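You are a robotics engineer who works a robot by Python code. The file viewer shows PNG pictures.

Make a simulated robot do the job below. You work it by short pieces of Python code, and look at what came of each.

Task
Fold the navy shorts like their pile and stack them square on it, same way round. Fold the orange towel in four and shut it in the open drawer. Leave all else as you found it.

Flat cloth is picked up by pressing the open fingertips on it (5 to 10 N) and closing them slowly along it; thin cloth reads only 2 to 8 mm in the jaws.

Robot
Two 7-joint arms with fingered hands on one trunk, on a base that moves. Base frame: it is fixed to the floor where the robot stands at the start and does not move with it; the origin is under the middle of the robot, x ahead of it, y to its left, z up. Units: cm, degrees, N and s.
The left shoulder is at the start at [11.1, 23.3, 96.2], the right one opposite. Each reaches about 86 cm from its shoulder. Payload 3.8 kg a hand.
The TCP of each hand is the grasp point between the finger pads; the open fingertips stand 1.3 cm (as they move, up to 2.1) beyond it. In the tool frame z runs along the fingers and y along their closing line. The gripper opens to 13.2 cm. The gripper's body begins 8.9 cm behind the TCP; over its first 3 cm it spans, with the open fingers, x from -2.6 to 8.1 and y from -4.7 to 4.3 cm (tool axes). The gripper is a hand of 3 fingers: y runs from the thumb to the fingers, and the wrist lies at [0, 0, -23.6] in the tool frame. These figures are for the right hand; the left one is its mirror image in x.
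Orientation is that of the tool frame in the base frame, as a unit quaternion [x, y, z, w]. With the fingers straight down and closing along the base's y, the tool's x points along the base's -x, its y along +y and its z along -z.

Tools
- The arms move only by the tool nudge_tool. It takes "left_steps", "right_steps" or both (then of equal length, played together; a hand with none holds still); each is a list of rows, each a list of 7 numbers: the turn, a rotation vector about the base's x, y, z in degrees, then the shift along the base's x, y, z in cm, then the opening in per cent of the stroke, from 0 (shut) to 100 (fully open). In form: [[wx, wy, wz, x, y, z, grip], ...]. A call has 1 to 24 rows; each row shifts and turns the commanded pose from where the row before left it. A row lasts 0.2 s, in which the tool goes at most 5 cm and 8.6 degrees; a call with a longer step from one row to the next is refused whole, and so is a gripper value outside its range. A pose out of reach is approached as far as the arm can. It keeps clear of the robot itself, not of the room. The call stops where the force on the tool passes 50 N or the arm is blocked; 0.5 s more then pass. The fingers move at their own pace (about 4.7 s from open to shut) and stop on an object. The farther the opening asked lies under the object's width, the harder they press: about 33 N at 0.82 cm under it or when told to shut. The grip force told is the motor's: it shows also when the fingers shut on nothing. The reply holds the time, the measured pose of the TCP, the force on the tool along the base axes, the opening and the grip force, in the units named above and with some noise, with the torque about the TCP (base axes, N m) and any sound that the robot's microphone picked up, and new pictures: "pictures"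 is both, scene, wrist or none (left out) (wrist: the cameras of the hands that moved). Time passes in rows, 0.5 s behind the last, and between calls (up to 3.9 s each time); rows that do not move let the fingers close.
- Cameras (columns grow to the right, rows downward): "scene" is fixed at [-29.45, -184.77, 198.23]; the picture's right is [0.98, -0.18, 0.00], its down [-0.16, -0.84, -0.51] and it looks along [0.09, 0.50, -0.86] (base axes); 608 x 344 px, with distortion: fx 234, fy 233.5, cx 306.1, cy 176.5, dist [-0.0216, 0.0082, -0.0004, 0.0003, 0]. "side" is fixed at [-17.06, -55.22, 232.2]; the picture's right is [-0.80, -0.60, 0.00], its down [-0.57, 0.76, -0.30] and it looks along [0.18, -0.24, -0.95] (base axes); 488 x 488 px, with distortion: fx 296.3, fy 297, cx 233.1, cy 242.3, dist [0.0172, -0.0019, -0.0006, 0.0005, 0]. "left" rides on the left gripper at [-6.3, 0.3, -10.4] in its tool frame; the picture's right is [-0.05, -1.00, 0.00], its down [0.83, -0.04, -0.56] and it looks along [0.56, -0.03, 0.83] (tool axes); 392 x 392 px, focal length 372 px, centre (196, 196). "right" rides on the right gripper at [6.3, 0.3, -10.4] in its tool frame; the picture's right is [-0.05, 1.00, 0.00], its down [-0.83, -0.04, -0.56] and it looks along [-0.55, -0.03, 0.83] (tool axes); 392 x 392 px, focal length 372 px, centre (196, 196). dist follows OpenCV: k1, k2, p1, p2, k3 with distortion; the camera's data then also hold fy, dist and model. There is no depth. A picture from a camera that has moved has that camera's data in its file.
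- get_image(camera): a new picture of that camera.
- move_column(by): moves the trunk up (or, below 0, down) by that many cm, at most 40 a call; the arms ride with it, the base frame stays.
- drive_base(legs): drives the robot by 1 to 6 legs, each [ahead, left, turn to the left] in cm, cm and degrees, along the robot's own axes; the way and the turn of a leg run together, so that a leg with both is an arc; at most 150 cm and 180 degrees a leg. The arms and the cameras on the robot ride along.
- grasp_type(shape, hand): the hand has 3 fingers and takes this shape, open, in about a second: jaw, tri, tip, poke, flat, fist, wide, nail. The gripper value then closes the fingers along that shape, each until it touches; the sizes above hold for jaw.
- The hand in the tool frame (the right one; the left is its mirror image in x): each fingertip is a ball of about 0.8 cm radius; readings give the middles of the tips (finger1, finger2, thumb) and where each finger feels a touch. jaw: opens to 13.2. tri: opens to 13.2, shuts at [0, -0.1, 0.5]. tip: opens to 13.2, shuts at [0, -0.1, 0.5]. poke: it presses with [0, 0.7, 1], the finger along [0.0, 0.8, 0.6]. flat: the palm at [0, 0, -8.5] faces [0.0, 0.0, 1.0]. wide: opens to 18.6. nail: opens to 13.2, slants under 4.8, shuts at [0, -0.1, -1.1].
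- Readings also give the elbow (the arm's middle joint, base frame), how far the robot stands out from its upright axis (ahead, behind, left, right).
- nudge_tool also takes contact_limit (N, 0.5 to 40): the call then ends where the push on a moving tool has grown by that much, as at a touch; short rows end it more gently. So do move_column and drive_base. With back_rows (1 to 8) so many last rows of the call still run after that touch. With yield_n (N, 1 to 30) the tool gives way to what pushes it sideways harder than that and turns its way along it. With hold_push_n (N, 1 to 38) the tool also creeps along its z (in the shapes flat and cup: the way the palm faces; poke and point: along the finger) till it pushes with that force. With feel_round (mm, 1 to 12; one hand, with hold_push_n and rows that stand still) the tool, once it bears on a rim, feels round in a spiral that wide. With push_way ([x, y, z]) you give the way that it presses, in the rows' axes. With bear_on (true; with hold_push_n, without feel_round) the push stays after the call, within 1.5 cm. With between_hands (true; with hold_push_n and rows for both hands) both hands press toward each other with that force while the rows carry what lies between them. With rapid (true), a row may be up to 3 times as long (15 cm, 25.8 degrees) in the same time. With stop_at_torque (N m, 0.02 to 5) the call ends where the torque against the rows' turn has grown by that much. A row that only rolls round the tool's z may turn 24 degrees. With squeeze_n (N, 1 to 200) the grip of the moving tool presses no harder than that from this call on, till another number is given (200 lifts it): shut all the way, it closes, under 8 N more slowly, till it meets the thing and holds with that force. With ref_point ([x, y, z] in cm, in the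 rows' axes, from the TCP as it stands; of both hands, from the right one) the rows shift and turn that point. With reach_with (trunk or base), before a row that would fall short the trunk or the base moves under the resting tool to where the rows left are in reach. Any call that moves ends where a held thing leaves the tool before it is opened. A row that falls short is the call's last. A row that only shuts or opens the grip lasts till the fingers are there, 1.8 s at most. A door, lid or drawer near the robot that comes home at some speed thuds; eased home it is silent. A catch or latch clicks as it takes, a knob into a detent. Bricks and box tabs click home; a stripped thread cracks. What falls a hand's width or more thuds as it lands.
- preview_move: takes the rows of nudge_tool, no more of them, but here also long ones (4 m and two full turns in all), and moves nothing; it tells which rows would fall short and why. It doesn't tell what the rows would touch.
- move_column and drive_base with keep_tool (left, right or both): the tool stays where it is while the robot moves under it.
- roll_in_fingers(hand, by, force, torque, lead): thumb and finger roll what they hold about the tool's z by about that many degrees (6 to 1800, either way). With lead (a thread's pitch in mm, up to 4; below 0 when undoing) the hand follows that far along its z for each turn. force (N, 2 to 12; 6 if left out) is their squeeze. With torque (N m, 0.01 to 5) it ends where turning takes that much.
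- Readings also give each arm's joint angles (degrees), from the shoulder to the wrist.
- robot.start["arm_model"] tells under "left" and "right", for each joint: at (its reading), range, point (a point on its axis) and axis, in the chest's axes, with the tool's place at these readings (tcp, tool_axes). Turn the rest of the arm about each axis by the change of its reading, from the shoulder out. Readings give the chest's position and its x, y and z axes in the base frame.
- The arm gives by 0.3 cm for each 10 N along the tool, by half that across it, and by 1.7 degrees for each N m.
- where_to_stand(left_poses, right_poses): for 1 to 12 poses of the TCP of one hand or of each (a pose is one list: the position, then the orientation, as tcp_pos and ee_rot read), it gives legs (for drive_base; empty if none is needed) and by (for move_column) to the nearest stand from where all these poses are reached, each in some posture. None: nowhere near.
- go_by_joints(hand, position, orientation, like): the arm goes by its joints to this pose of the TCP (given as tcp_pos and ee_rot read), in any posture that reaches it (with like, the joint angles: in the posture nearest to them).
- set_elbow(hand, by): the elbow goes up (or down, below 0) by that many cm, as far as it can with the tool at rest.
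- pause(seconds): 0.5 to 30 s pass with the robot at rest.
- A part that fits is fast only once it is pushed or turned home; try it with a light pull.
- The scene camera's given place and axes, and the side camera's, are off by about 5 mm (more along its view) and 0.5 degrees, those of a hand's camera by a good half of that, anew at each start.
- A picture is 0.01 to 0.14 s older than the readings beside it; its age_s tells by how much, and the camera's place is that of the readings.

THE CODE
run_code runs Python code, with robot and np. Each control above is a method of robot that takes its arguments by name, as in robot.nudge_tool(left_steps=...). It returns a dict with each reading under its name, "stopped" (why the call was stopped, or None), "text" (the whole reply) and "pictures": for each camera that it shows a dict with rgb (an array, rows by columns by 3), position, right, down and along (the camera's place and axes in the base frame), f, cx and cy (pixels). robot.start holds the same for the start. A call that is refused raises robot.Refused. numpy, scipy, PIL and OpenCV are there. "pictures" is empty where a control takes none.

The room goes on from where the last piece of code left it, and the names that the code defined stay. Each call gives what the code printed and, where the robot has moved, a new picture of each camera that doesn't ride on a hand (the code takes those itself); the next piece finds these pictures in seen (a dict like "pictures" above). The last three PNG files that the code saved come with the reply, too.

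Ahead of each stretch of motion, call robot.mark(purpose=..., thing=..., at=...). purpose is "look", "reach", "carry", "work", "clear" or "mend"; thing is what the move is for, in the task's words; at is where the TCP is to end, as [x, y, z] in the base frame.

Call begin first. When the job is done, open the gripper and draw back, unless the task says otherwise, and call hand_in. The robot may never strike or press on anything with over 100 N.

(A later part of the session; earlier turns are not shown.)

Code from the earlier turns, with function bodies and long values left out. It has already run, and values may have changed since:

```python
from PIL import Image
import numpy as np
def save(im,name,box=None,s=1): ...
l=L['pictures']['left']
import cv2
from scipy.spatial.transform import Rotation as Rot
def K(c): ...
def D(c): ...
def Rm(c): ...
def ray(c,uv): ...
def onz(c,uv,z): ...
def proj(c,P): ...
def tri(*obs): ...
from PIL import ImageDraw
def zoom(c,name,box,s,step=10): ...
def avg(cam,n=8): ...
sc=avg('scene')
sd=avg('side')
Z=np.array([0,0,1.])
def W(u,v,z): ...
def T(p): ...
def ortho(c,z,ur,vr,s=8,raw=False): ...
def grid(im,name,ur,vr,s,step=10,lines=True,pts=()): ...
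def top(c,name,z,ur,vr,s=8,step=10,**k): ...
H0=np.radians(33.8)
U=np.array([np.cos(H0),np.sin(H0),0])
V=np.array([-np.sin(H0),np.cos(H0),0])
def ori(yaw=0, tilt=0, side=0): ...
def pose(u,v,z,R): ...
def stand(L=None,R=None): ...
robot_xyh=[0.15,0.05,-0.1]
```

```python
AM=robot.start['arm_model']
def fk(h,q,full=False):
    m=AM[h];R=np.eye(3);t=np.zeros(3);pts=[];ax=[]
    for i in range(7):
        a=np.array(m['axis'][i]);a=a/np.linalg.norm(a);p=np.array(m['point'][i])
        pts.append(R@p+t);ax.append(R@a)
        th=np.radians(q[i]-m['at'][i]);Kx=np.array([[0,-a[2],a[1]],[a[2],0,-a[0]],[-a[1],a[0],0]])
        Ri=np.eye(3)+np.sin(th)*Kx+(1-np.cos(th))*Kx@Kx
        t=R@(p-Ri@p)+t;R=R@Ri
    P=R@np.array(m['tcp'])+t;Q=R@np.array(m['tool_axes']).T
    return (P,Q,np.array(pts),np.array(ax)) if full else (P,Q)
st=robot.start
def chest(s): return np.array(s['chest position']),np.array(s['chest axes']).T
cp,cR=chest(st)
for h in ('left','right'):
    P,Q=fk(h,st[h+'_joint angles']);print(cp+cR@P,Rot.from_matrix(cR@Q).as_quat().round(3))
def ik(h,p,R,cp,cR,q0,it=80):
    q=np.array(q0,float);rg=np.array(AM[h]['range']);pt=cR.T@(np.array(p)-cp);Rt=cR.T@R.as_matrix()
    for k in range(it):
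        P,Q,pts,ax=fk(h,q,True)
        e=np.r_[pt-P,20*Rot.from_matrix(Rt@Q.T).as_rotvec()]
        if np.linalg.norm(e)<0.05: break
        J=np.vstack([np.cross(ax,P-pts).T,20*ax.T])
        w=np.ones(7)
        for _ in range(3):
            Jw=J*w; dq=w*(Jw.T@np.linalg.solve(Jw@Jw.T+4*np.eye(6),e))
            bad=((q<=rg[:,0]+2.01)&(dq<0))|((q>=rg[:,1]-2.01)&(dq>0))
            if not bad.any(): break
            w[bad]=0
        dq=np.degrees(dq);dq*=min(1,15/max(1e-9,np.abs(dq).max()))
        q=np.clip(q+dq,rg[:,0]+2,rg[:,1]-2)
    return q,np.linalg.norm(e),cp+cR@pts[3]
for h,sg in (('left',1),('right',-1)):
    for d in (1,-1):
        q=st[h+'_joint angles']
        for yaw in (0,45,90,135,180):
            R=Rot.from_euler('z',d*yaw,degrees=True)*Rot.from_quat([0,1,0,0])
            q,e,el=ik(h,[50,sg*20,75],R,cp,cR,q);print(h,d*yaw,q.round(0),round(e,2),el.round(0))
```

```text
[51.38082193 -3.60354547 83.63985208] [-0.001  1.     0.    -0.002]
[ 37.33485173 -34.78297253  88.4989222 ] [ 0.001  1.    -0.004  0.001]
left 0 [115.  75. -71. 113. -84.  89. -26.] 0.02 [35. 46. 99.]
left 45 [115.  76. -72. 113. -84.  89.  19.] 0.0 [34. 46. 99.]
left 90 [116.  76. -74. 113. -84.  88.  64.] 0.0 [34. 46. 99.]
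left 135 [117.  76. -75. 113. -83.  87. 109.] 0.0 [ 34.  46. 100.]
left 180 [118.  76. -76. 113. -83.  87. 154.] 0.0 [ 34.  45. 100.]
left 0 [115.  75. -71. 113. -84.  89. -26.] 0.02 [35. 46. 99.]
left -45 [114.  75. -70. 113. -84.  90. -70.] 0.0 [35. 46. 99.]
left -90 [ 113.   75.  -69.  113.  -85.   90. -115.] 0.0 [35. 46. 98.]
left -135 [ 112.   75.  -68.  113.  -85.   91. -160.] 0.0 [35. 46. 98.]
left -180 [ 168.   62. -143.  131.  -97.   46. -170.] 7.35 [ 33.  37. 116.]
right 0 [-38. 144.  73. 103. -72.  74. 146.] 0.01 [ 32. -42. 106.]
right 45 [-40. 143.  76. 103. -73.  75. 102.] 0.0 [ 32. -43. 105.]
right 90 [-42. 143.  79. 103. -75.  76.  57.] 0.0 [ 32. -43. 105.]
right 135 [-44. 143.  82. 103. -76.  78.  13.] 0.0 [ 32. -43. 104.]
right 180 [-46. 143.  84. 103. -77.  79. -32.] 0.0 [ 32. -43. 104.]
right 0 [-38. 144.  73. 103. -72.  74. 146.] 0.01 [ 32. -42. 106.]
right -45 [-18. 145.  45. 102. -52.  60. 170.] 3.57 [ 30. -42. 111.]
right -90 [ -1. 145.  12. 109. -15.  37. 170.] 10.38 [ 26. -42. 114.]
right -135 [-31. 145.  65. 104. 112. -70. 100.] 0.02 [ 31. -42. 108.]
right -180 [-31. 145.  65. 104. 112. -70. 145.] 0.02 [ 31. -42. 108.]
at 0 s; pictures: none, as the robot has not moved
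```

```python
S=robot.start
def rep(r_,full=False):
    global S
    S=r_
    if r_.get('stopped'): print('STOPPED',r_['stopped'])
    for h in ('left','right'):
        R=Rot.from_quat(r_[h+'_ee_rot'])
        print(h[0],T(r_[h+'_tcp_pos']).round(1),'z',T(R.apply([0,0,1])).round(2),'y',T(R.apply([0,1,0])).round(2),'F',T(r_[h+'_ft_force']).round(1),'gap',r_[h+'_finger_gap'],r_[h+'_grasp_force'],'q',np.round(r_[h+'_joint angles']).astype(int).tolist(),'el',T(r_[h+'_elbow']).round(0))
    x,y,hd=r_['robot x, y, heading']
    print('t',r_['t'],'base',T([x,y,0]).round(1)[:2],round(hd-np.degrees(H0),1),'chest',T(r_['chest position']).round(1),'bow',round(np.degrees(np.arcsin(-r_['chest axes'][0][2]))),'travel',r_['trunk travel left (down, up)'],'out',r_['stands out'])
    extra=[ln for ln in r_['text'].split('\n') if not any(ln.startswith(k) for k in ('t:','left_','right_','trunk travel','robot x','stands out','chest '))]
    extra+= [ln for ln in r_['text'].split('\n') if 'touch' in ln and ln.startswith(('left_','right_'))]
    if extra: print(extra)
    if full: print(r_['text'])
robot.mark(purpose='reach',thing='navy shorts',at=list(W(80,33,104)))
rep(robot.move_column(by=18),True)
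```

```text
l [ 40.7 -31.6 101.5] z [-0.    0.01 -1.  ] y [0.55 0.83 0.  ] F [-0.1  0.7  0. ] gap 13.18 0.0 q [116, 29, -70, 73, -82, 99, -20] el [ 45.  -2. 120.]
r [ 11.7 -49.8 106.3] z [-0. -0. -1.] y [ 0.56  0.83 -0.01] F [-0.  -0.4 -0.2] gap 13.18 0.1 q [3, 123, 30, 114, -57, 88, 127] el [-18. -49. 130.]
t 2.8 base [ 0.2 -0. ] -33.9 chest [  1.7  -1.2 113.4] bow 19 travel [-43.0, 5.2] out [60.0, 28.0, 31.0, 58.0]
t: 2.8
left_tcp_pos: [51.37, -3.59, 101.46]
left_ee_rot: [-0.001, 1.0, 0.002, -0.003]
left_ft_force: [-0.5, 0.5, 0.0]
left_ft_torque: [-0.08, -0.08, -0.01]
left_finger_gap: 13.18
left_grasp_force: 0.0
left_shape: jaw
left_fingertips: [[-1.15, 7.41, 0.49], [1.27, 7.39, 0.55], [0.06, -7.51, 0.43]]
left_joint angles: [116.4, 29.4, -69.5, 72.8, -82.4, 98.6, -20.3]
left_elbow: [38.49, 22.8, 120.4]
right_tcp_pos: [37.42, -34.86, 106.34]
right_ee_rot: [0.0, 1.0, -0.003, -0.001]
right_ft_force: [0.2, -0.3, -0.2]
right_ft_torque: [0.05, 0.03, 0.01]
right_finger_gap: 13.18
right_grasp_force: 0.1
right_shape: jaw
right_fingertips: [[1.19, 7.42, 0.49], [-1.19, 7.37, 0.43], [0.04, -7.5, 0.47]]
right_joint angles: [3.1, 122.8, 30.5, 113.5, -57.4, 87.6, 126.9]
right_elbow: [12.1, -50.5, 129.8]
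trunk travel left (down, up): [-43.0, 5.2]
robot x, y, heading: [0.16, 0.05, -0.1]
stands out: [60.0, 28.0, 31.0, 58.0]
chest position: [2.1, -0.04, 113.39]
chest axes: [[0.9448, 0.0001, -0.3278], [0.0, 1.0, 0.0002], [0.3278, -0.0002, 0.9448]]
at 3 s; pictures: scene, side
```

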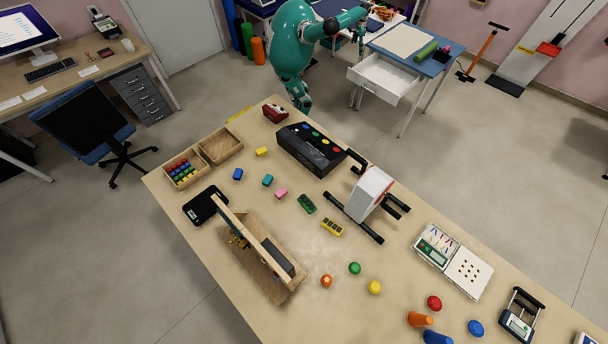

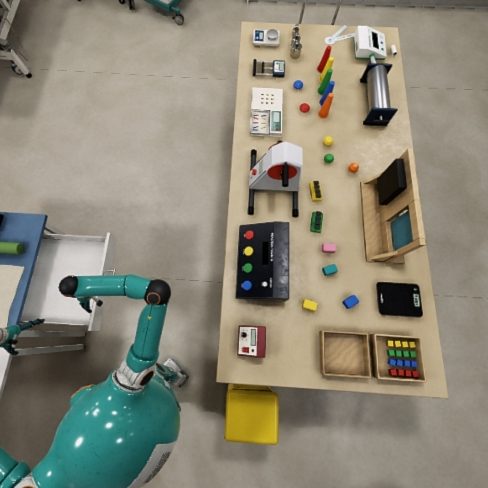

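```python
def leg_to(u,v,hd):
    x,y,h=S['robot x, y, heading'];d=W(u,v,0)-np.array([x,y,0]);hm=np.radians(h)
    return [float(d[0]*np.cos(hm)+d[1]*np.sin(hm)),float(-d[0]*np.sin(hm)+d[1]*np.cos(hm)),float(hd+np.degrees(H0)-h)]
lg=leg_to(25,32,0);print(lg)
rep(robot.drive_base(legs=[lg]))
r1=avg('right',4);l1=avg('left',4);sc1=avg('scene')
save(r1['rgb'][::-1,::-1],'r.png',None,2);save(l1['rgb'],'l.png',None,2)
top(sc1,'a.png',80,(40,140),(-40,80),8)
```

```text
[2.7425511501462743, 40.453741671159804, 33.9]
l [ 65.5  34.7 101.6] z [-0.  0. -1.] y [-0.01  1.    0.  ] F [-0.2  0.1  0.1] gap 13.18 0.1 q [116, 29, -69, 73, -82, 99, -20] el [ 52.  61. 120.]
r [ 51.9   3.4 106.5] z [ 0.   -0.01 -1.  ] y [-0.01  1.   -0.01] F [ 0.2 -0.  -0.1] gap 13.18 0.0 q [3, 123, 31, 114, -58, 88, 127] el [ 27. -13. 130.]
t 7.2 base [14.3 37.4] 0.4 chest [ 16.2  37.8 113.4] bow 19 travel [-43.0, 5.1] out [60.0, 28.0, 31.0, 58.0]
at 7 s; pictures: scene, side, r.png, l.png, a.png
```

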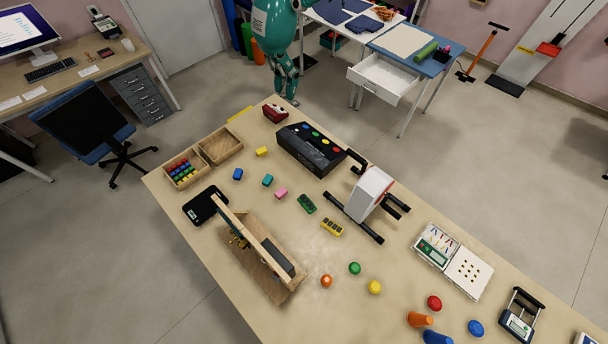

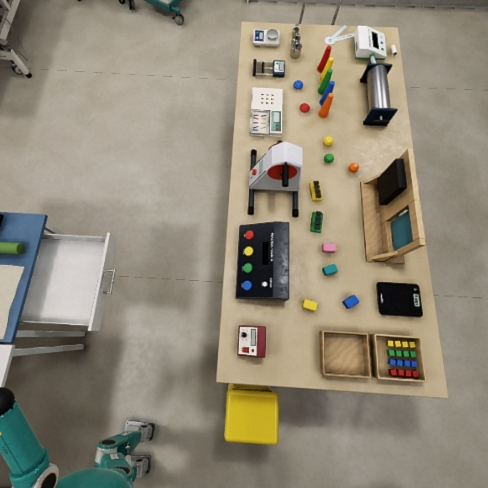

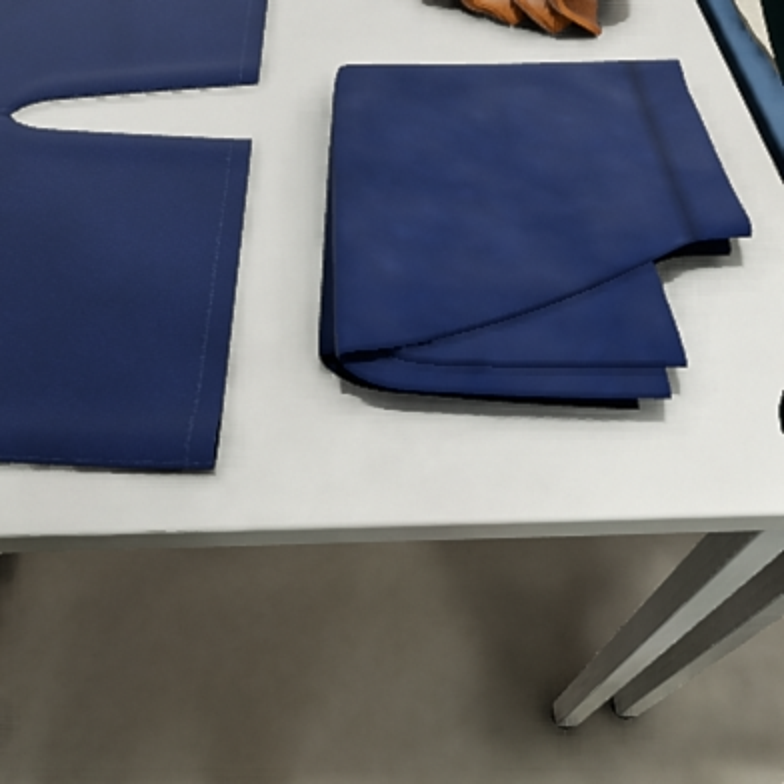

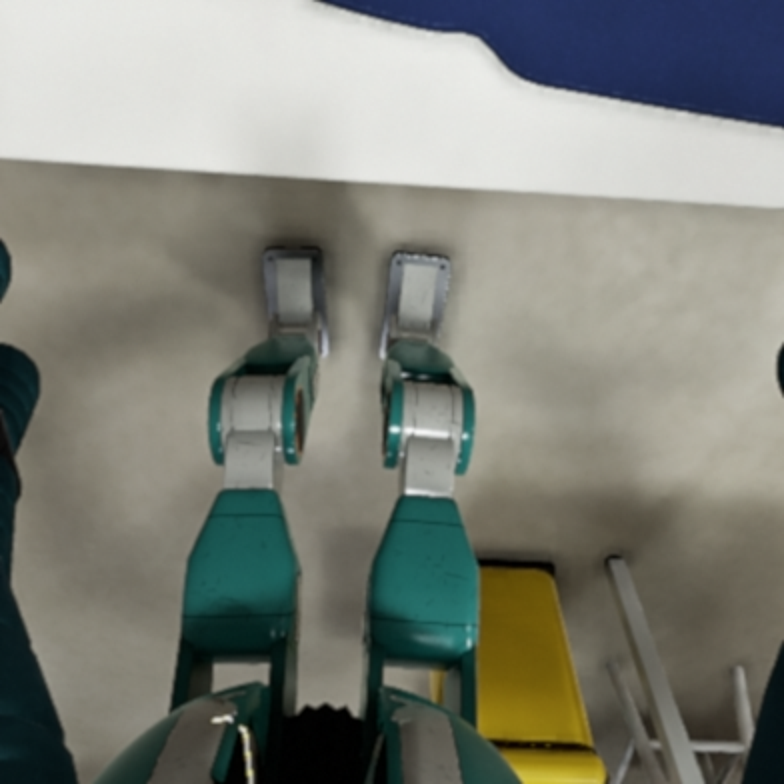

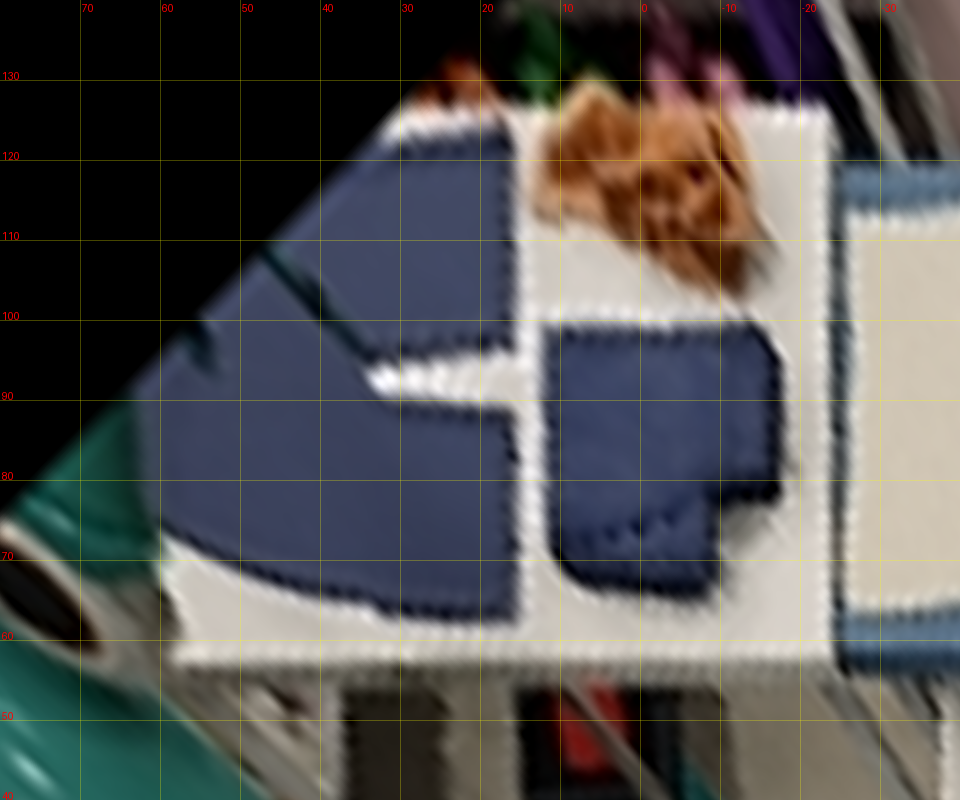

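```python
def flip(c):
    c=dict(c);c['rgb']=c['rgb'][::-1,::-1].copy();c['right']=-np.array(c['right']);c['down']=-np.array(c['down']);c['cx']=391-c['cx'];c['cy']=391-c['cy'];return c
def gam(c,g=0.6):
    c=dict(c);c['rgb']=(255*(c['rgb']/255.)**g).astype(np.uint8);return c
r1=avg('right',10);r1f=flip(r1)
zoom(gam(r1f),'a.png',(150,10,392,220),5)
top(gam(r1),'b.png',80,(50,110),(-30,40),14,5)
top(gam(l1),'c.png',80,(50,80),(15,55),14,5)
```

```text
at 7 s; pictures: a.png, b.png, c.png
```

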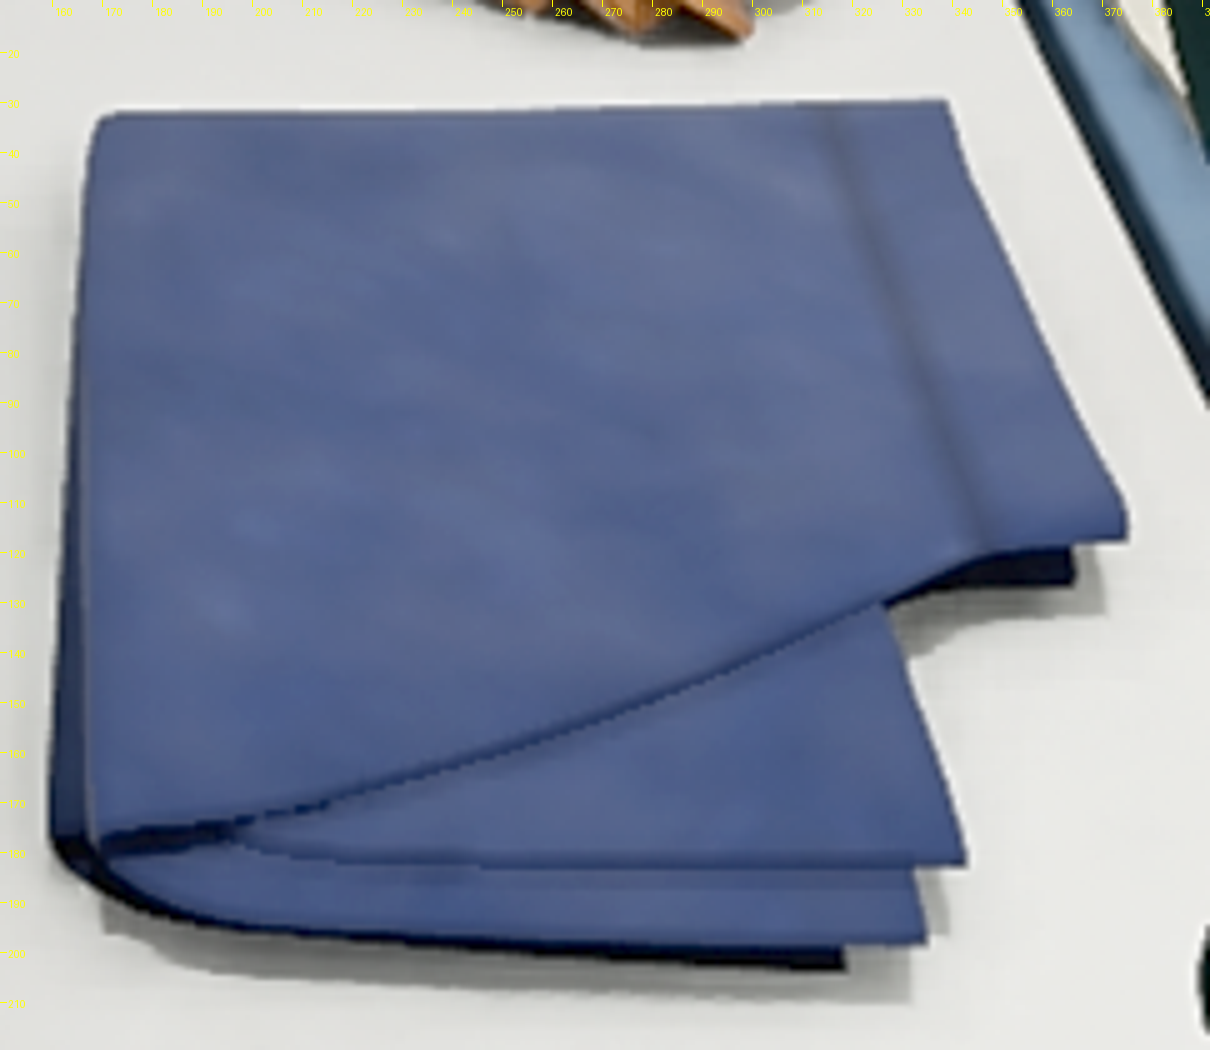

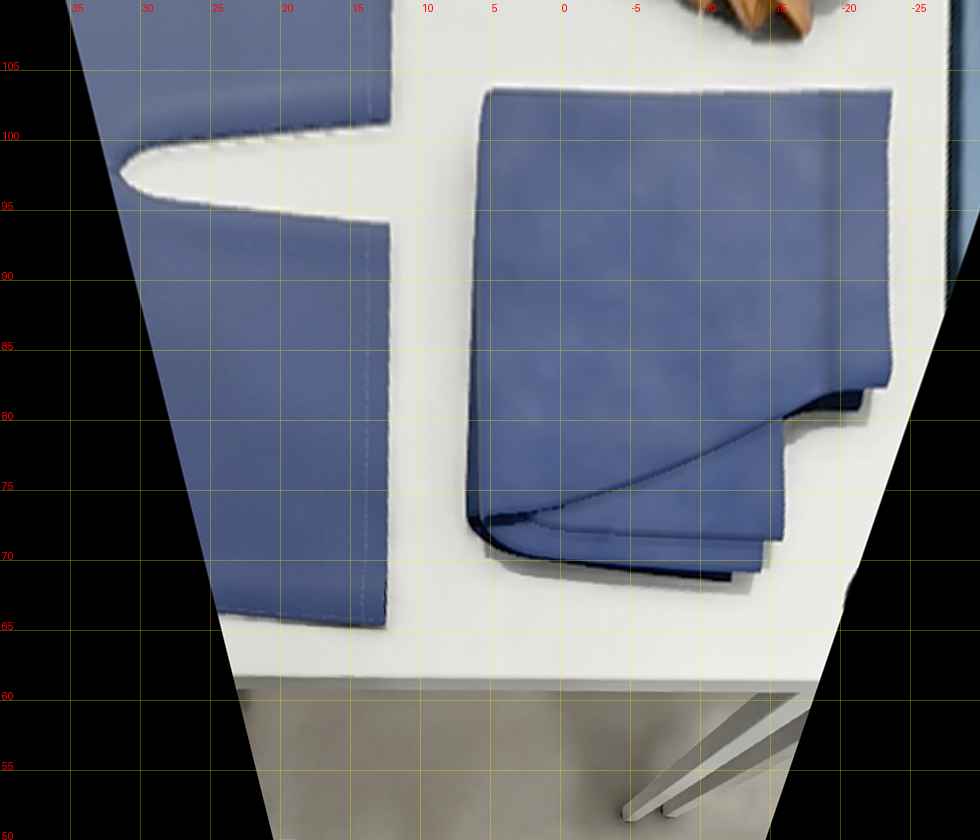

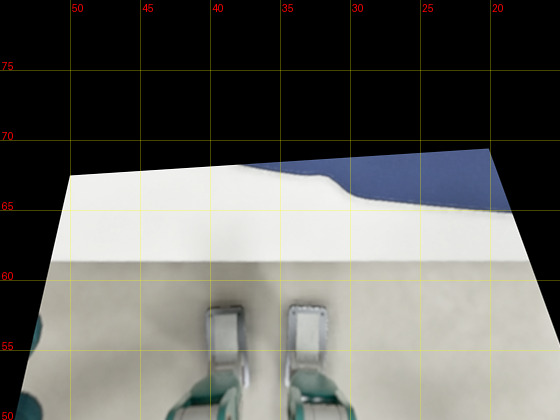

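```python
def plane(c,o,a,b,ar,br,s,name,step=10):
    A=np.arange(ar[0],ar[1],1/s);B=np.arange(br[1],br[0],-1/s);bb,aa=np.meshgrid(B,A,indexing='ij')
    Pw=np.array(o)+aa[...,None]*np.array(a)+bb[...,None]*np.array(b)
    uv=proj(c,Pw.reshape(-1,3)).astype(np.float32)
    im=cv2.remap(c['rgb'],uv[:,0].reshape(aa.shape),uv[:,1].reshape(aa.shape),cv2.INTER_CUBIC)
    I=Image.fromarray(im);d=ImageDraw.Draw(I,'RGBA')
    for x in np.arange(np.ceil(ar[0]/step)*step,ar[1],step):
        X=(x-ar[0])*s;d.line([(X,0),(X,I.height)],fill=(255,255,0,70));d.text((X+2,2),'%g'%x,fill='red')
    for y in np.arange(np.ceil(br[0]/step)*step,br[1],step):
        Y=(br[1]-y)*s;d.line([(0,Y),(I.width,Y)],fill=(255,255,0,70));d.text((2,Y-10),'%g'%y,fill='red')
    I.save(name)
plane(sc,[0,0,0],[1,0,0],[0,0,1],(-45,60),(10,140),6,'a.png')
plane(sc1,W(14.3,37.4,0),U,Z,(-45,60),(0,140),6,'b.png')
sd1=avg('side');zoom(sd1,'c.png',(0,370,180,488),6)
```

```text
at 7 s; pictures: a.png, b.png, c.png
```

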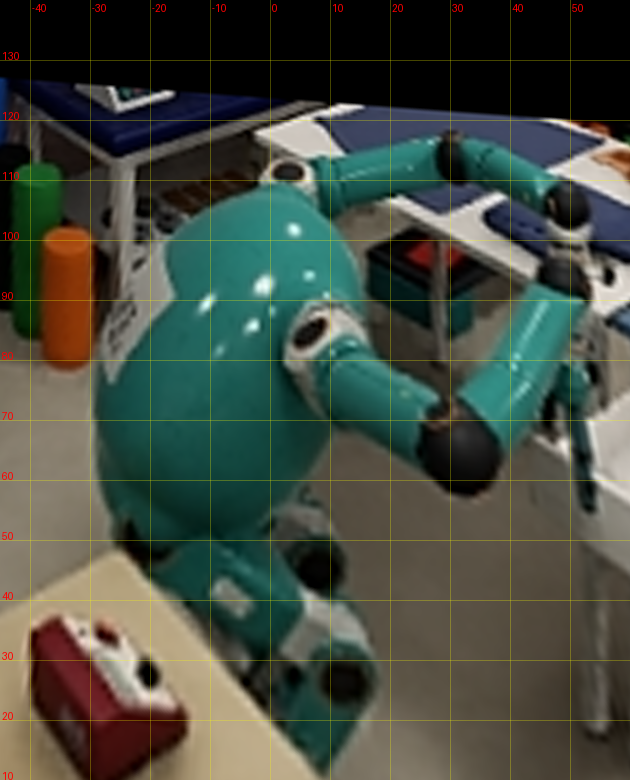

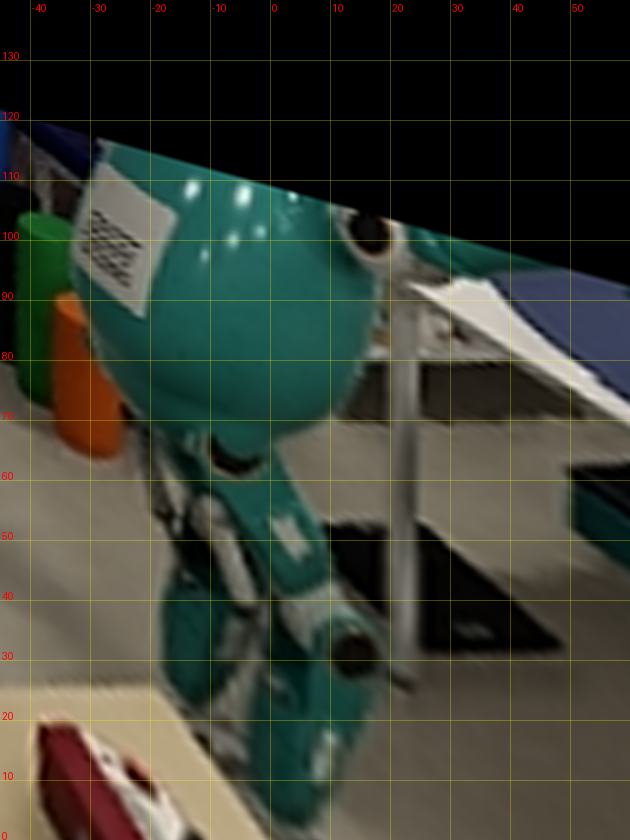

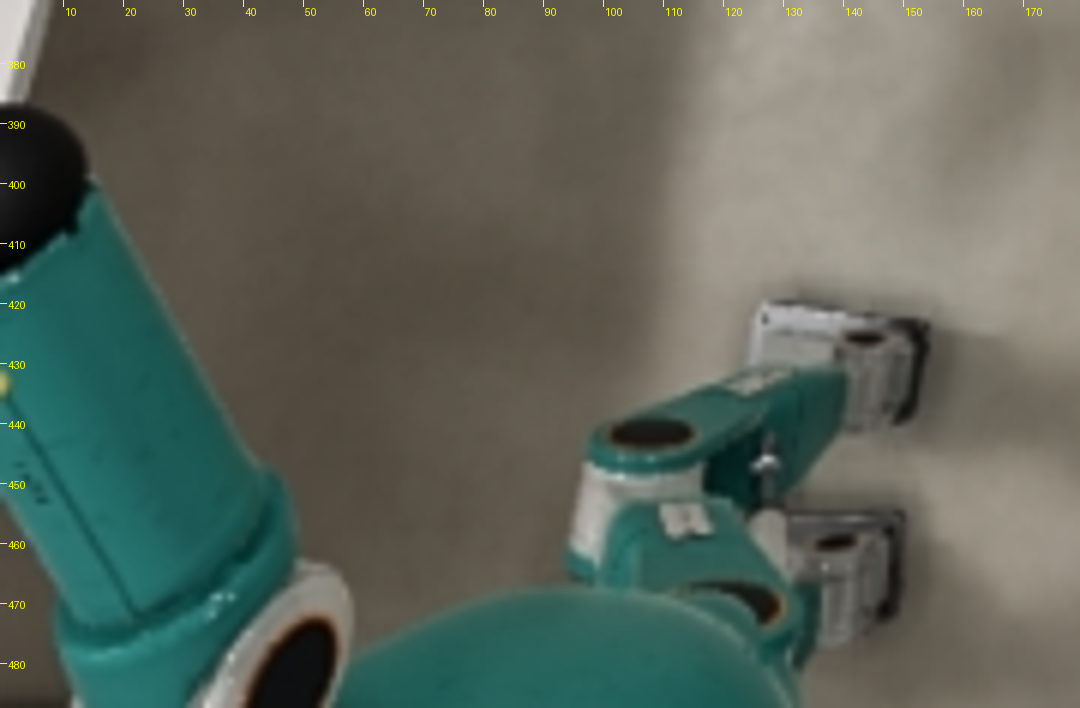

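```python
cp0,cR0=chest(robot.start);cp1,cR1=chest(S)
def teal(c):
    im=c['rgb'].astype(int);m=((im[...,1]>im[...,0]+12)&(im[...,1]>im[...,2]-8))|(im.sum(-1)<70)
    return cv2.morphologyEx(m.astype(np.uint8),cv2.MORPH_CLOSE,np.ones((5,5)))
views=[(sc,cp0,cR0),(sd,cp0,cR0),(sc1,cp1,cR1),(l,cp0,cR0),(l1,cp1,cR1)]
xs=np.arange(-35,35,.25);zs=np.arange(130,50,-.25);zz,xx=np.meshgrid(zs,xs,indexing='ij')
Pw=W(14.3,37.4,0)+xx[...,None]*U+zz[...,None]*Z
Pc=(Pw.reshape(-1,3)-cp1)@cR1
ims=[]
for c,p_,R_ in views:
    uv=proj(c,Pc@R_.T+p_).astype(np.float32)
    im=cv2.remap(c['rgb'],uv[:,0].reshape(xx.shape),uv[:,1].reshape(xx.shape),cv2.INTER_LINEAR,borderValue=(255,0,255))
    for x in range(-30,35,10): im[:,int((x+35)*4)]=(255,255,0) if x else (255,0,0)
    for z in range(60,130,10): im[int((130-z)*4)]=(255,255,0) if z!=80 else (255,0,0)
    ims.append(im)
save(np.hstack(ims),'a.png')
```

```text
at 7 s; pictures: a.png
```

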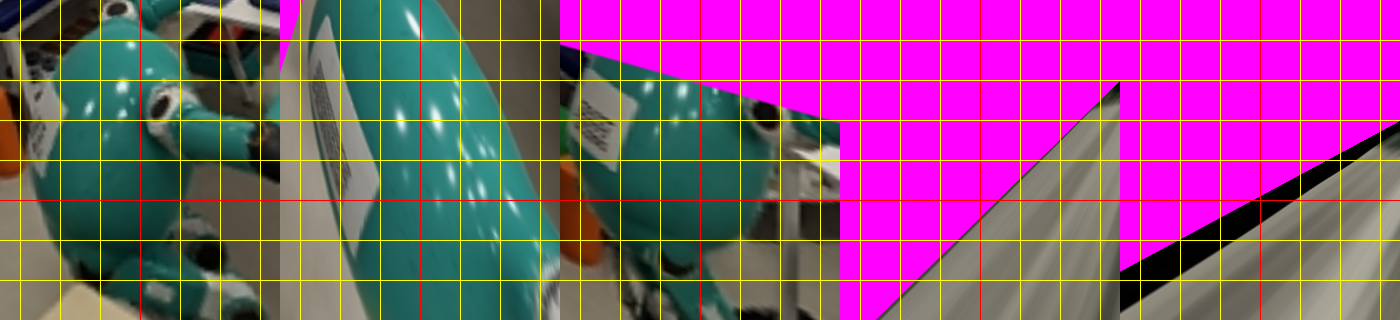

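```python
top(gam(sc1),'a.png',0,(0,160),(-40,140),6)
zoom(gam(sc1),'b.png',(250,0,370,110),9)
for n,c in (('r1',r1),('l1',l1)): print(n,T(c['position']))
print(T(onz(r1f,(283,361),0)),T(onz(r1f,(313,356),0)), T(onz(l1,(147,124),1)),T(onz(l1,(209,126),1)))
```

```text
r1 [ 45.5009273    3.70408083 116.99      ]
l1 [ 71.84292499  35.10787133 111.96      ]
[ 64.53155684 -23.66288456   0.        ] [ 65.53150517 -32.73903039   0.        ] [23.95643739 48.11190338  1.        ] [24.57221608 28.34950005  1.        ]
at 7 s; pictures: a.png, b.png
```

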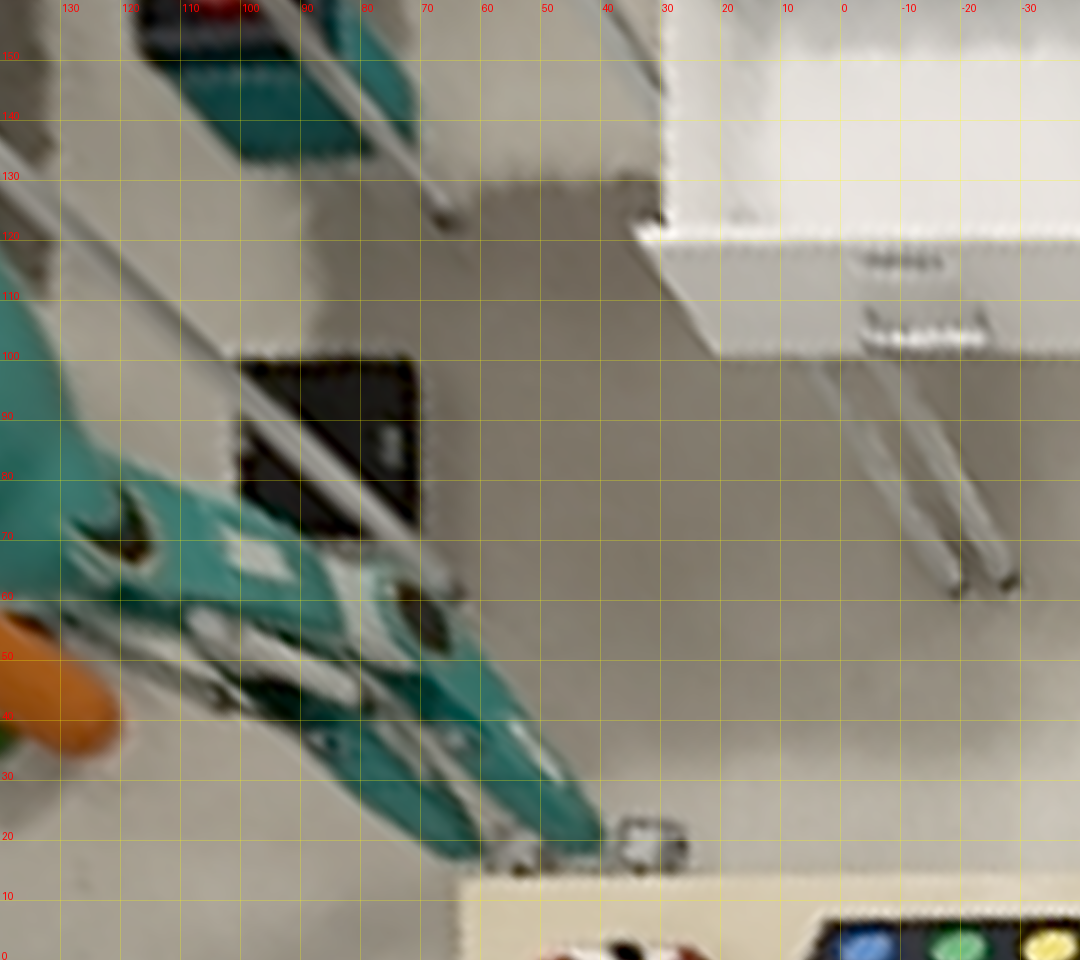

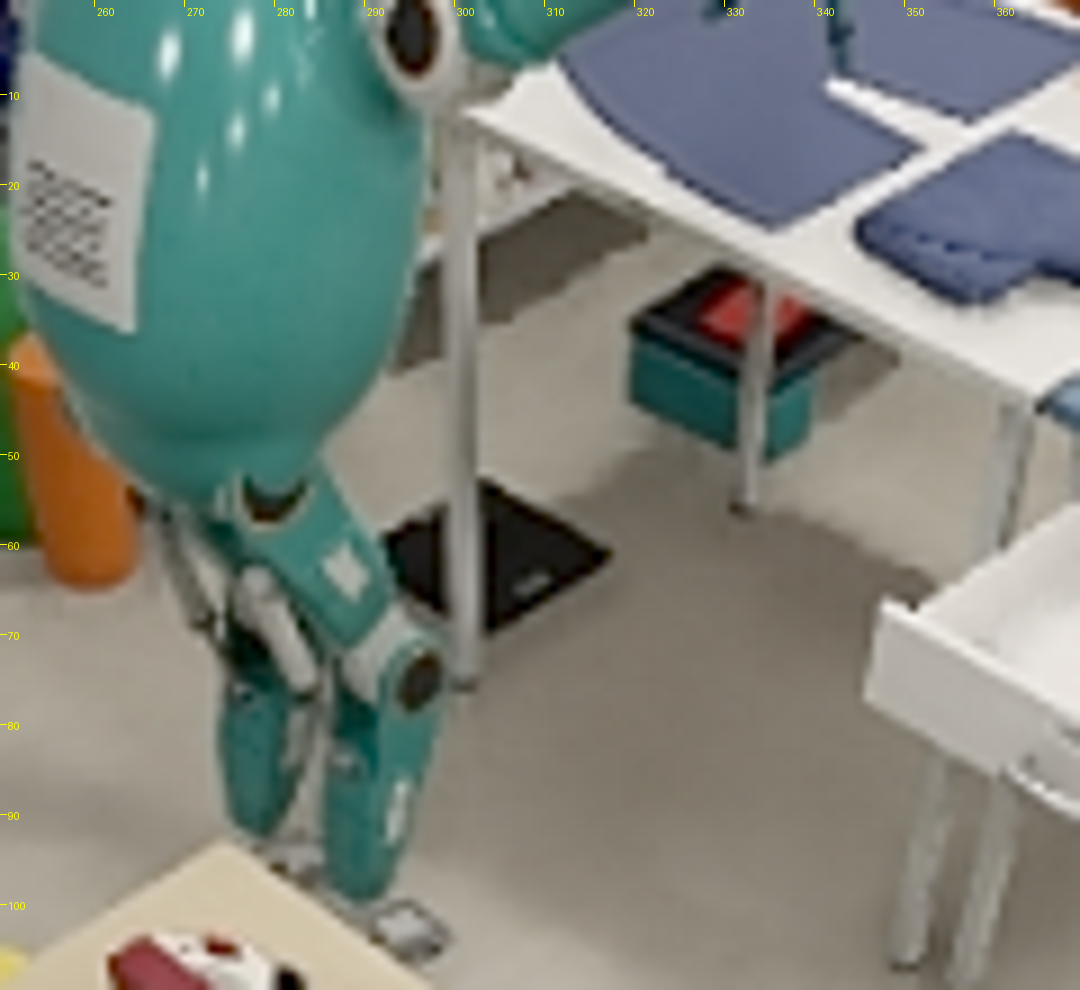

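```python
def leg_to(u,v,hd):
    x,y,h=S['robot x, y, heading'];d=W(u,v,0)-np.array([x,y,0]);th=hd+np.degrees(H0)-h
    hm=np.radians(h+th/2);k=1 if abs(th)<1e-3 else np.radians(th/2)/np.sin(np.radians(th/2))
    return [float(k*(d[0]*np.cos(hm)+d[1]*np.sin(hm))),float(k*(-d[0]*np.sin(hm)+d[1]*np.cos(hm))),float(th)]
robot.mark(purpose='reach',thing='navy shorts',at=list(W(126,15,81)))
lg=leg_to(49,33,15);print(lg)
rep(robot.drive_base(legs=[lg]))
r2=avg('right',6);l2=avg('left',6)
save(np.hstack([gam(l2)['rgb'],gam(r2)['rgb'][::-1,::-1]]),'r.png',None,2)
top(gam(r2),'b.png',80,(85,140),(-25,55),12,5)
top(gam(l2),'c.png',80,(55,110),(15,75),12,5)
```

```text
[33.885047933763175, -9.065417862746983, 14.599999999999994]
l [ 98.7  44.4 101.6] z [-0.  0. -1.] y [-0.28  0.96  0.  ] F [0.1 0.2 0.4] gap 13.18 0.1 q [116, 29, -69, 73, -82, 99, -20] el [ 79.  66. 120.]
r [ 93.8  10.5 106.5] z [ 0.   -0.01 -1.  ] y [-0.28  0.96 -0.01] F [ 0.1  0.2 -0.3] gap 13.18 0.2 q [3, 123, 31, 114, -58, 88, 127] el [ 74. -12. 130.]
t 9.8 base [48.4 33.9] 16.0 chest [ 50.3  34.3 113.4] bow 19 travel [-43.0, 5.1] out [60.0, 28.0, 31.0, 58.0]
at 10 s; pictures: scene, side, r.png, b.png, c.png
```

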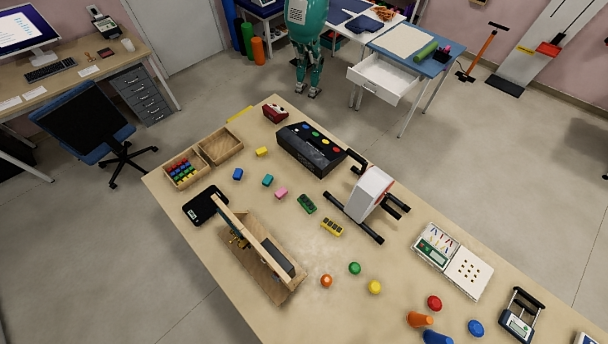

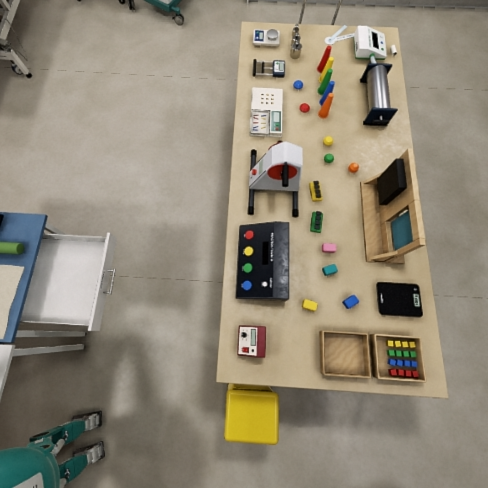

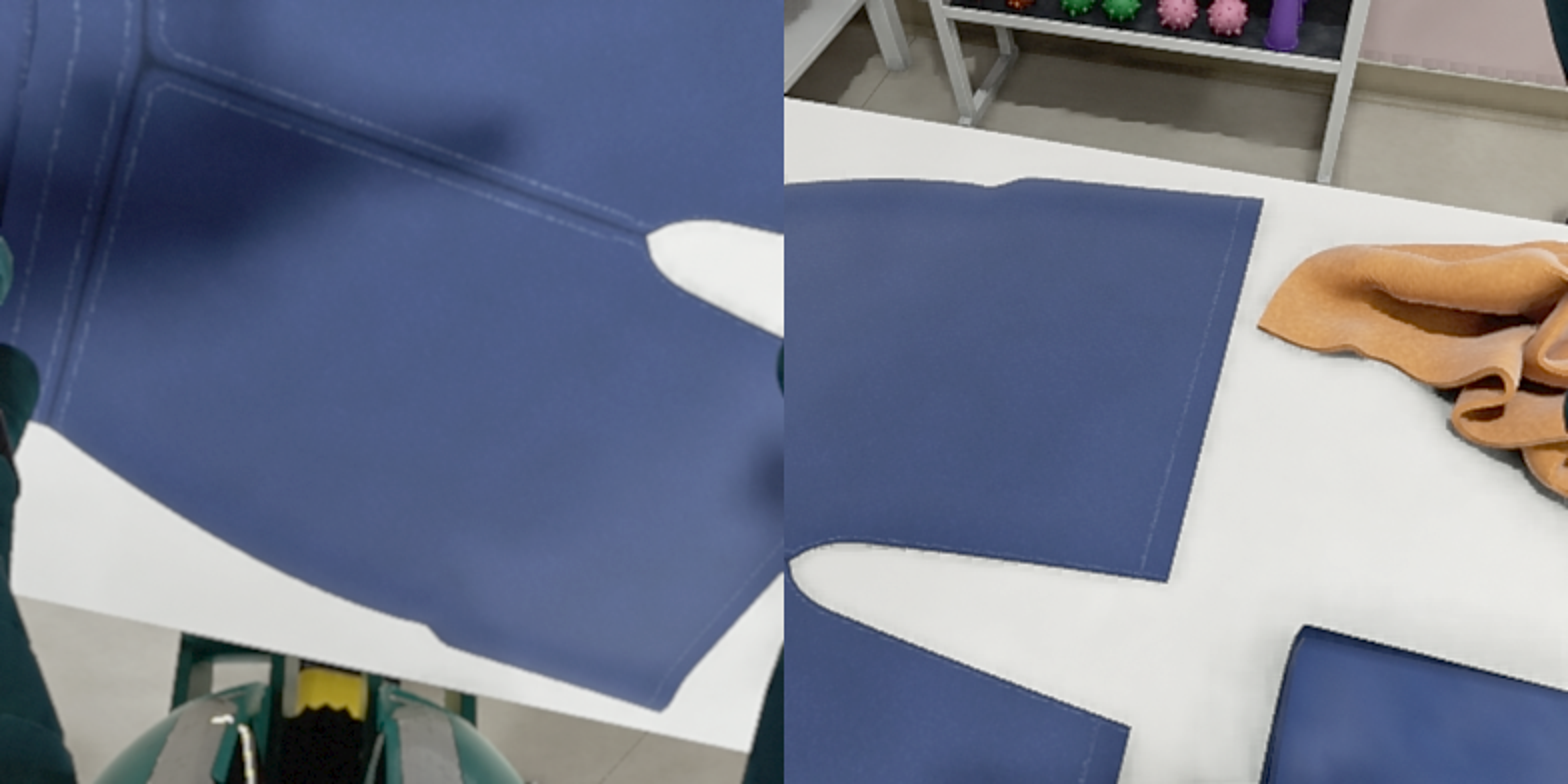

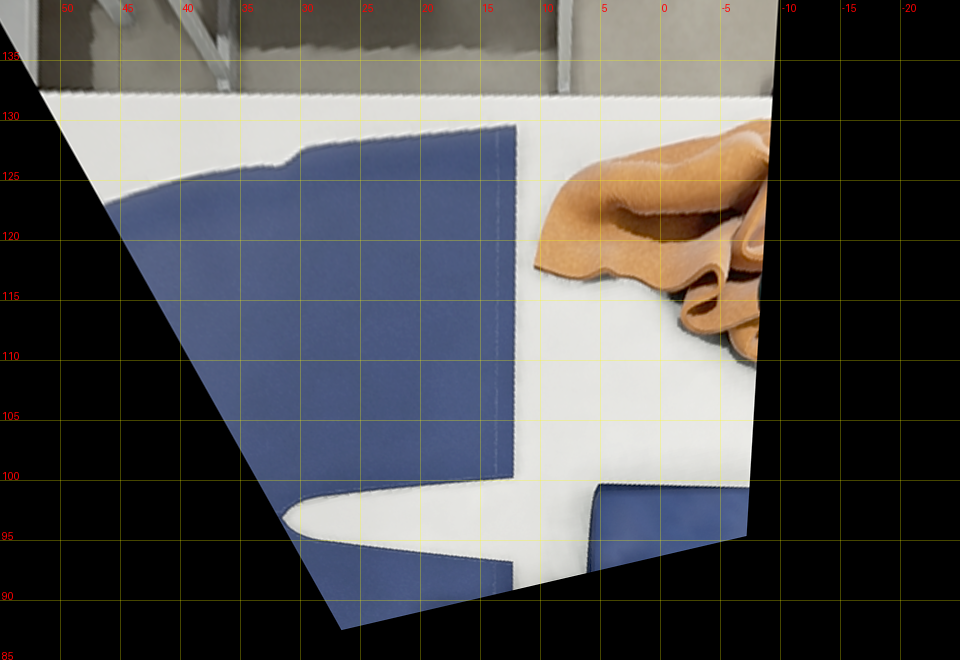

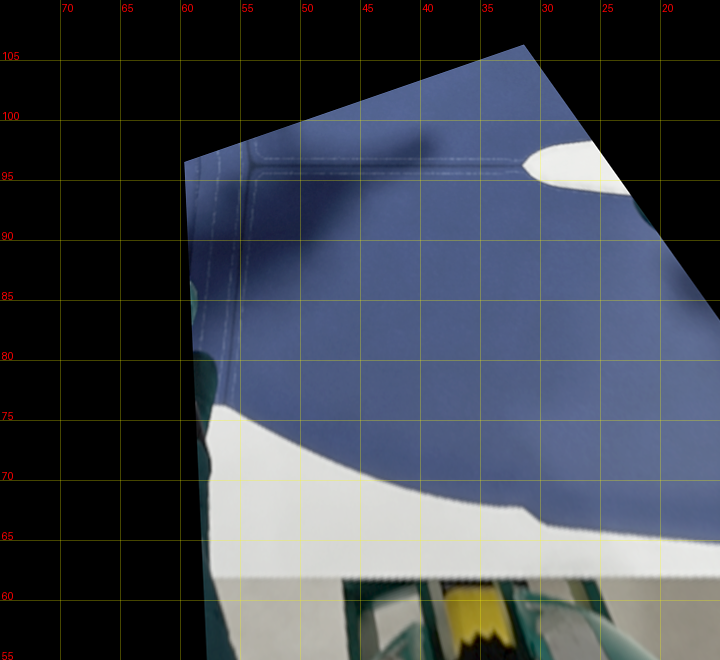

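```python
from scipy.spatial.transform import Slerp
from scipy.interpolate import PchipInterpolator
G={'left':100.,'right':100.}
def cur(h): return T(S[h+'_tcp_pos']),Rot.from_quat(S[h+'_ee_rot'])
def WW(p): return W(*p)
def plan(L=None,R=None,v=4.0,w=8.0,ease=True,n=None,start=None):
    """keys: list of (pos_uvz, Rot or None, grip or None); both hands share key timing"""
    ks={h:k for h,k in (('left',L),('right',R)) if k}
    nk=max(len(k) for k in ks.values());D_={}
    for h,k in ks.items():
        p,r_=start[h] if start and h in start else cur(h);g=G[h];Ps=[np.array(p,float)];Rs=[r_];Gs=[g]
        for kk in list(k)+[k[-1]]*(nk-len(k)):
            kk=list(kk)+[None]*(3-len(kk))
            Ps.append(Ps[-1] if kk[0] is None else np.array(kk[0],float));Rs.append(Rs[-1] if kk[1] is None else kk[1]);Gs.append(Gs[-1] if kk[2] is None else kk[2])
        D_[h]=(np.array(Ps),Rs,np.array(Gs,float))
    dur=[max(max(np.linalg.norm(P[i+1]-P[i])/v,np.degrees((Rs[i+1]*Rs[i].inv()).magnitude())/w,abs(Gs[i+1]-Gs[i])/5.5,.3) for P,Rs,Gs in D_.values()) for i in range(nk)]
    tk=np.r_[0,np.cumsum(dur)];N=n or int(np.ceil(tk[-1]+(1.5 if ease else 0)))
    while True:
        wts=np.ones(N)
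        if ease and N>=4: wts[0]=wts[-1]=.45;wts[1]=wts[-2]=.85
        ts=np.r_[0,np.cumsum(wts)];ts=np.clip(ts/ts[-1]*tk[-1],0,tk[-1]);out={};ok=True
        for h,(P,Rs,Gs) in D_.items():
            pp=PchipInterpolator(tk,P)(ts) if nk>1 else P[0]+np.outer(ts/tk[-1],P[1]-P[0])
            rr=Slerp(tk,Rot.concatenate(Rs))(ts);gg=np.interp(ts,tk,Gs);rows=[]
            for i in range(N):
                dr=np.degrees((rr[i+1]*rr[i].inv()).as_rotvec());dp=WW(pp[i+1]-pp[i])
                if np.linalg.norm(dr)>8.55 or np.linalg.norm(dp)>4.95: ok=False
                rows.append([*map(float,dr),*map(float,dp),float(np.clip(gg[i+1],0,100))])
            out[h+'_steps']=rows
        if ok: return out
        N+=1
def prev(pl):
    N=len(next(iter(pl.values())));k=int(np.ceil(N/24))
    if k>1:
        q={}
        for h,rows in pl.items():
            q[h]=[]
            for i in range(0,N,k):
                ch=np.array(rows[i:i+k]);r_=Rot.identity()
                for x in ch: r_=Rot.from_rotvec(np.radians(x[:3]))*r_
                q[h].append([*map(float,np.degrees(r_.as_rotvec())),*map(float,ch[:,3:6].sum(0)),float(ch[-1,6])])
        pl=q
    r_=robot.preview_move(**pl);print(N,'rows:',r_['text'])
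def run(pl,show=True,**kw):
    global S
    N=len(next(iter(pl.values())));k=int(np.ceil(N/24));m=int(np.ceil(N/k))
    for i in range(0,N,m):
        ch={h:rows[i:i+m] for h,rows in pl.items()}
        r_=robot.nudge_tool(**ch,**kw);S=r_
        for h,rows in ch.items(): G[h[:-6]]=rows[-1][6]
        if r_.get('stopped'): break
    if show: rep(r_)
    return r_
for t in (5,10,15,20,25):
    print(t);prev(plan(L=[((108,53,97),ori(5,t)),((114.4,56.3,81.8),ori(0,t),35)],R=[((117,15,98),ori(120,t)),((126.2,16.1,81.8),ori(180,t),35)]))
```

```text
5
27 rows: left hand would fall short: row 12, 13, 14 (row 12: the arm is stretched; short by 2.4 cm and 0.0 degrees; the last pose is in reach with the trunk moved by -5.0 cm; with reach_with the robot looks for a place from which the rows are in reach)
right hand would fall short: row 7, 8, 9, 10, 11, 12, 13, 14 (row 7: joint 1, 2 at its end (1 is at the shoulder); short by 3.1 cm and 16.0 degrees; the last pose is in reach with the trunk moved by -5.0 cm; with reach_with the robot looks for a place from which the rows are in reach)
left fingertips at the last pose, as now bent (base frame): [[60.6, 117.2, 81.5], [58.6, 115.9, 81.2], [67.9, 104.2, 81.4]]
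right fingertips at the last pose, as now bent (base frame): [[101.0, 78.1, 81.4], [99.0, 76.8, 81.2], [91.7, 89.8, 81.4]]
10
27 rows: left hand would fall short: row 14 (row 14: the arm is stretched; short by 0.8 cm and 0.0 degrees; the last pose is in reach with the trunk moved by -5.0 cm; with reach_with the robot looks for a place from which the rows are in reach)
right hand would fall short: row 7, 8, 9, 10, 11, 12, 13, 14 (row 7: joint 1, 2 at its end (1 is at the shoulder); short by 0.9 cm and 4.0 degrees; another posture of the arm reaches the last pose; with reach_with the robot looks for a place from which the rows are in reach)
left fingertips at the last pose, as now bent (base frame): [[60.6, 117.2, 81.6], [58.7, 115.9, 81.1], [67.9, 104.2, 81.4]]
right fingertips at the last pose, as now bent (base frame): [[101.0, 78.1, 81.5], [99.1, 76.8, 81.1], [91.8, 89.9, 81.4]]
15
27 rows: right hand would fall short: row 8, 9, 10, 11, 12, 13, 14 (row 8: joint 1, 2 at its end (1 is at the shoulder); short by 0.8 cm and 3.0 degrees; another posture of the arm reaches the last pose; with reach_with the robot looks for a place from which the rows are in reach)
left fingertips at the last pose, as now bent (base frame): [[60.6, 117.3, 81.7], [58.7, 116.0, 81.0], [67.9, 104.2, 81.4]]
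right fingertips at the last pose, as now bent (base frame): [[101.1, 78.1, 81.7], [99.1, 76.8, 81.0], [91.8, 89.9, 81.4]]
20
27 rows: right hand would fall short: row 9, 10, 11, 12, 13, 14 (row 9: joint 1, 2 at its end (1 is at the shoulder); short by 1.6 cm and 5.0 degrees; another posture of the arm reaches the last pose; with reach_with the robot looks for a place from which the rows are in reach)
left fingertips at the last pose, as now bent (base frame): [[60.7, 117.3, 81.8], [58.8, 116.0, 81.0], [68.0, 104.2, 81.5]]
right fingertips at the last pose, as now bent (base frame): [[101.1, 78.2, 81.8], [99.2, 76.9, 81.0], [91.8, 89.9, 81.5]]
25
27 rows: right hand would fall short: row 10, 11, 12, 13, 14 (row 10: joint 1, 2 at its end (1 is at the shoulder); short by 2.5 cm and 7.0 degrees; another posture of the arm reaches the last pose; with reach_with the robot looks for a place from which the rows are in reach)
left fingertips at the last pose, as now bent (base frame): [[60.7, 117.3, 81.9], [58.9, 116.1, 80.9], [68.0, 104.2, 81.5]]
right fingertips at the last pose, as now bent (base frame): [[101.1, 78.1, 81.9], [99.3, 76.9, 80.9], [91.8, 89.9, 81.5]]
at 10 s; pictures: scene, side
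```

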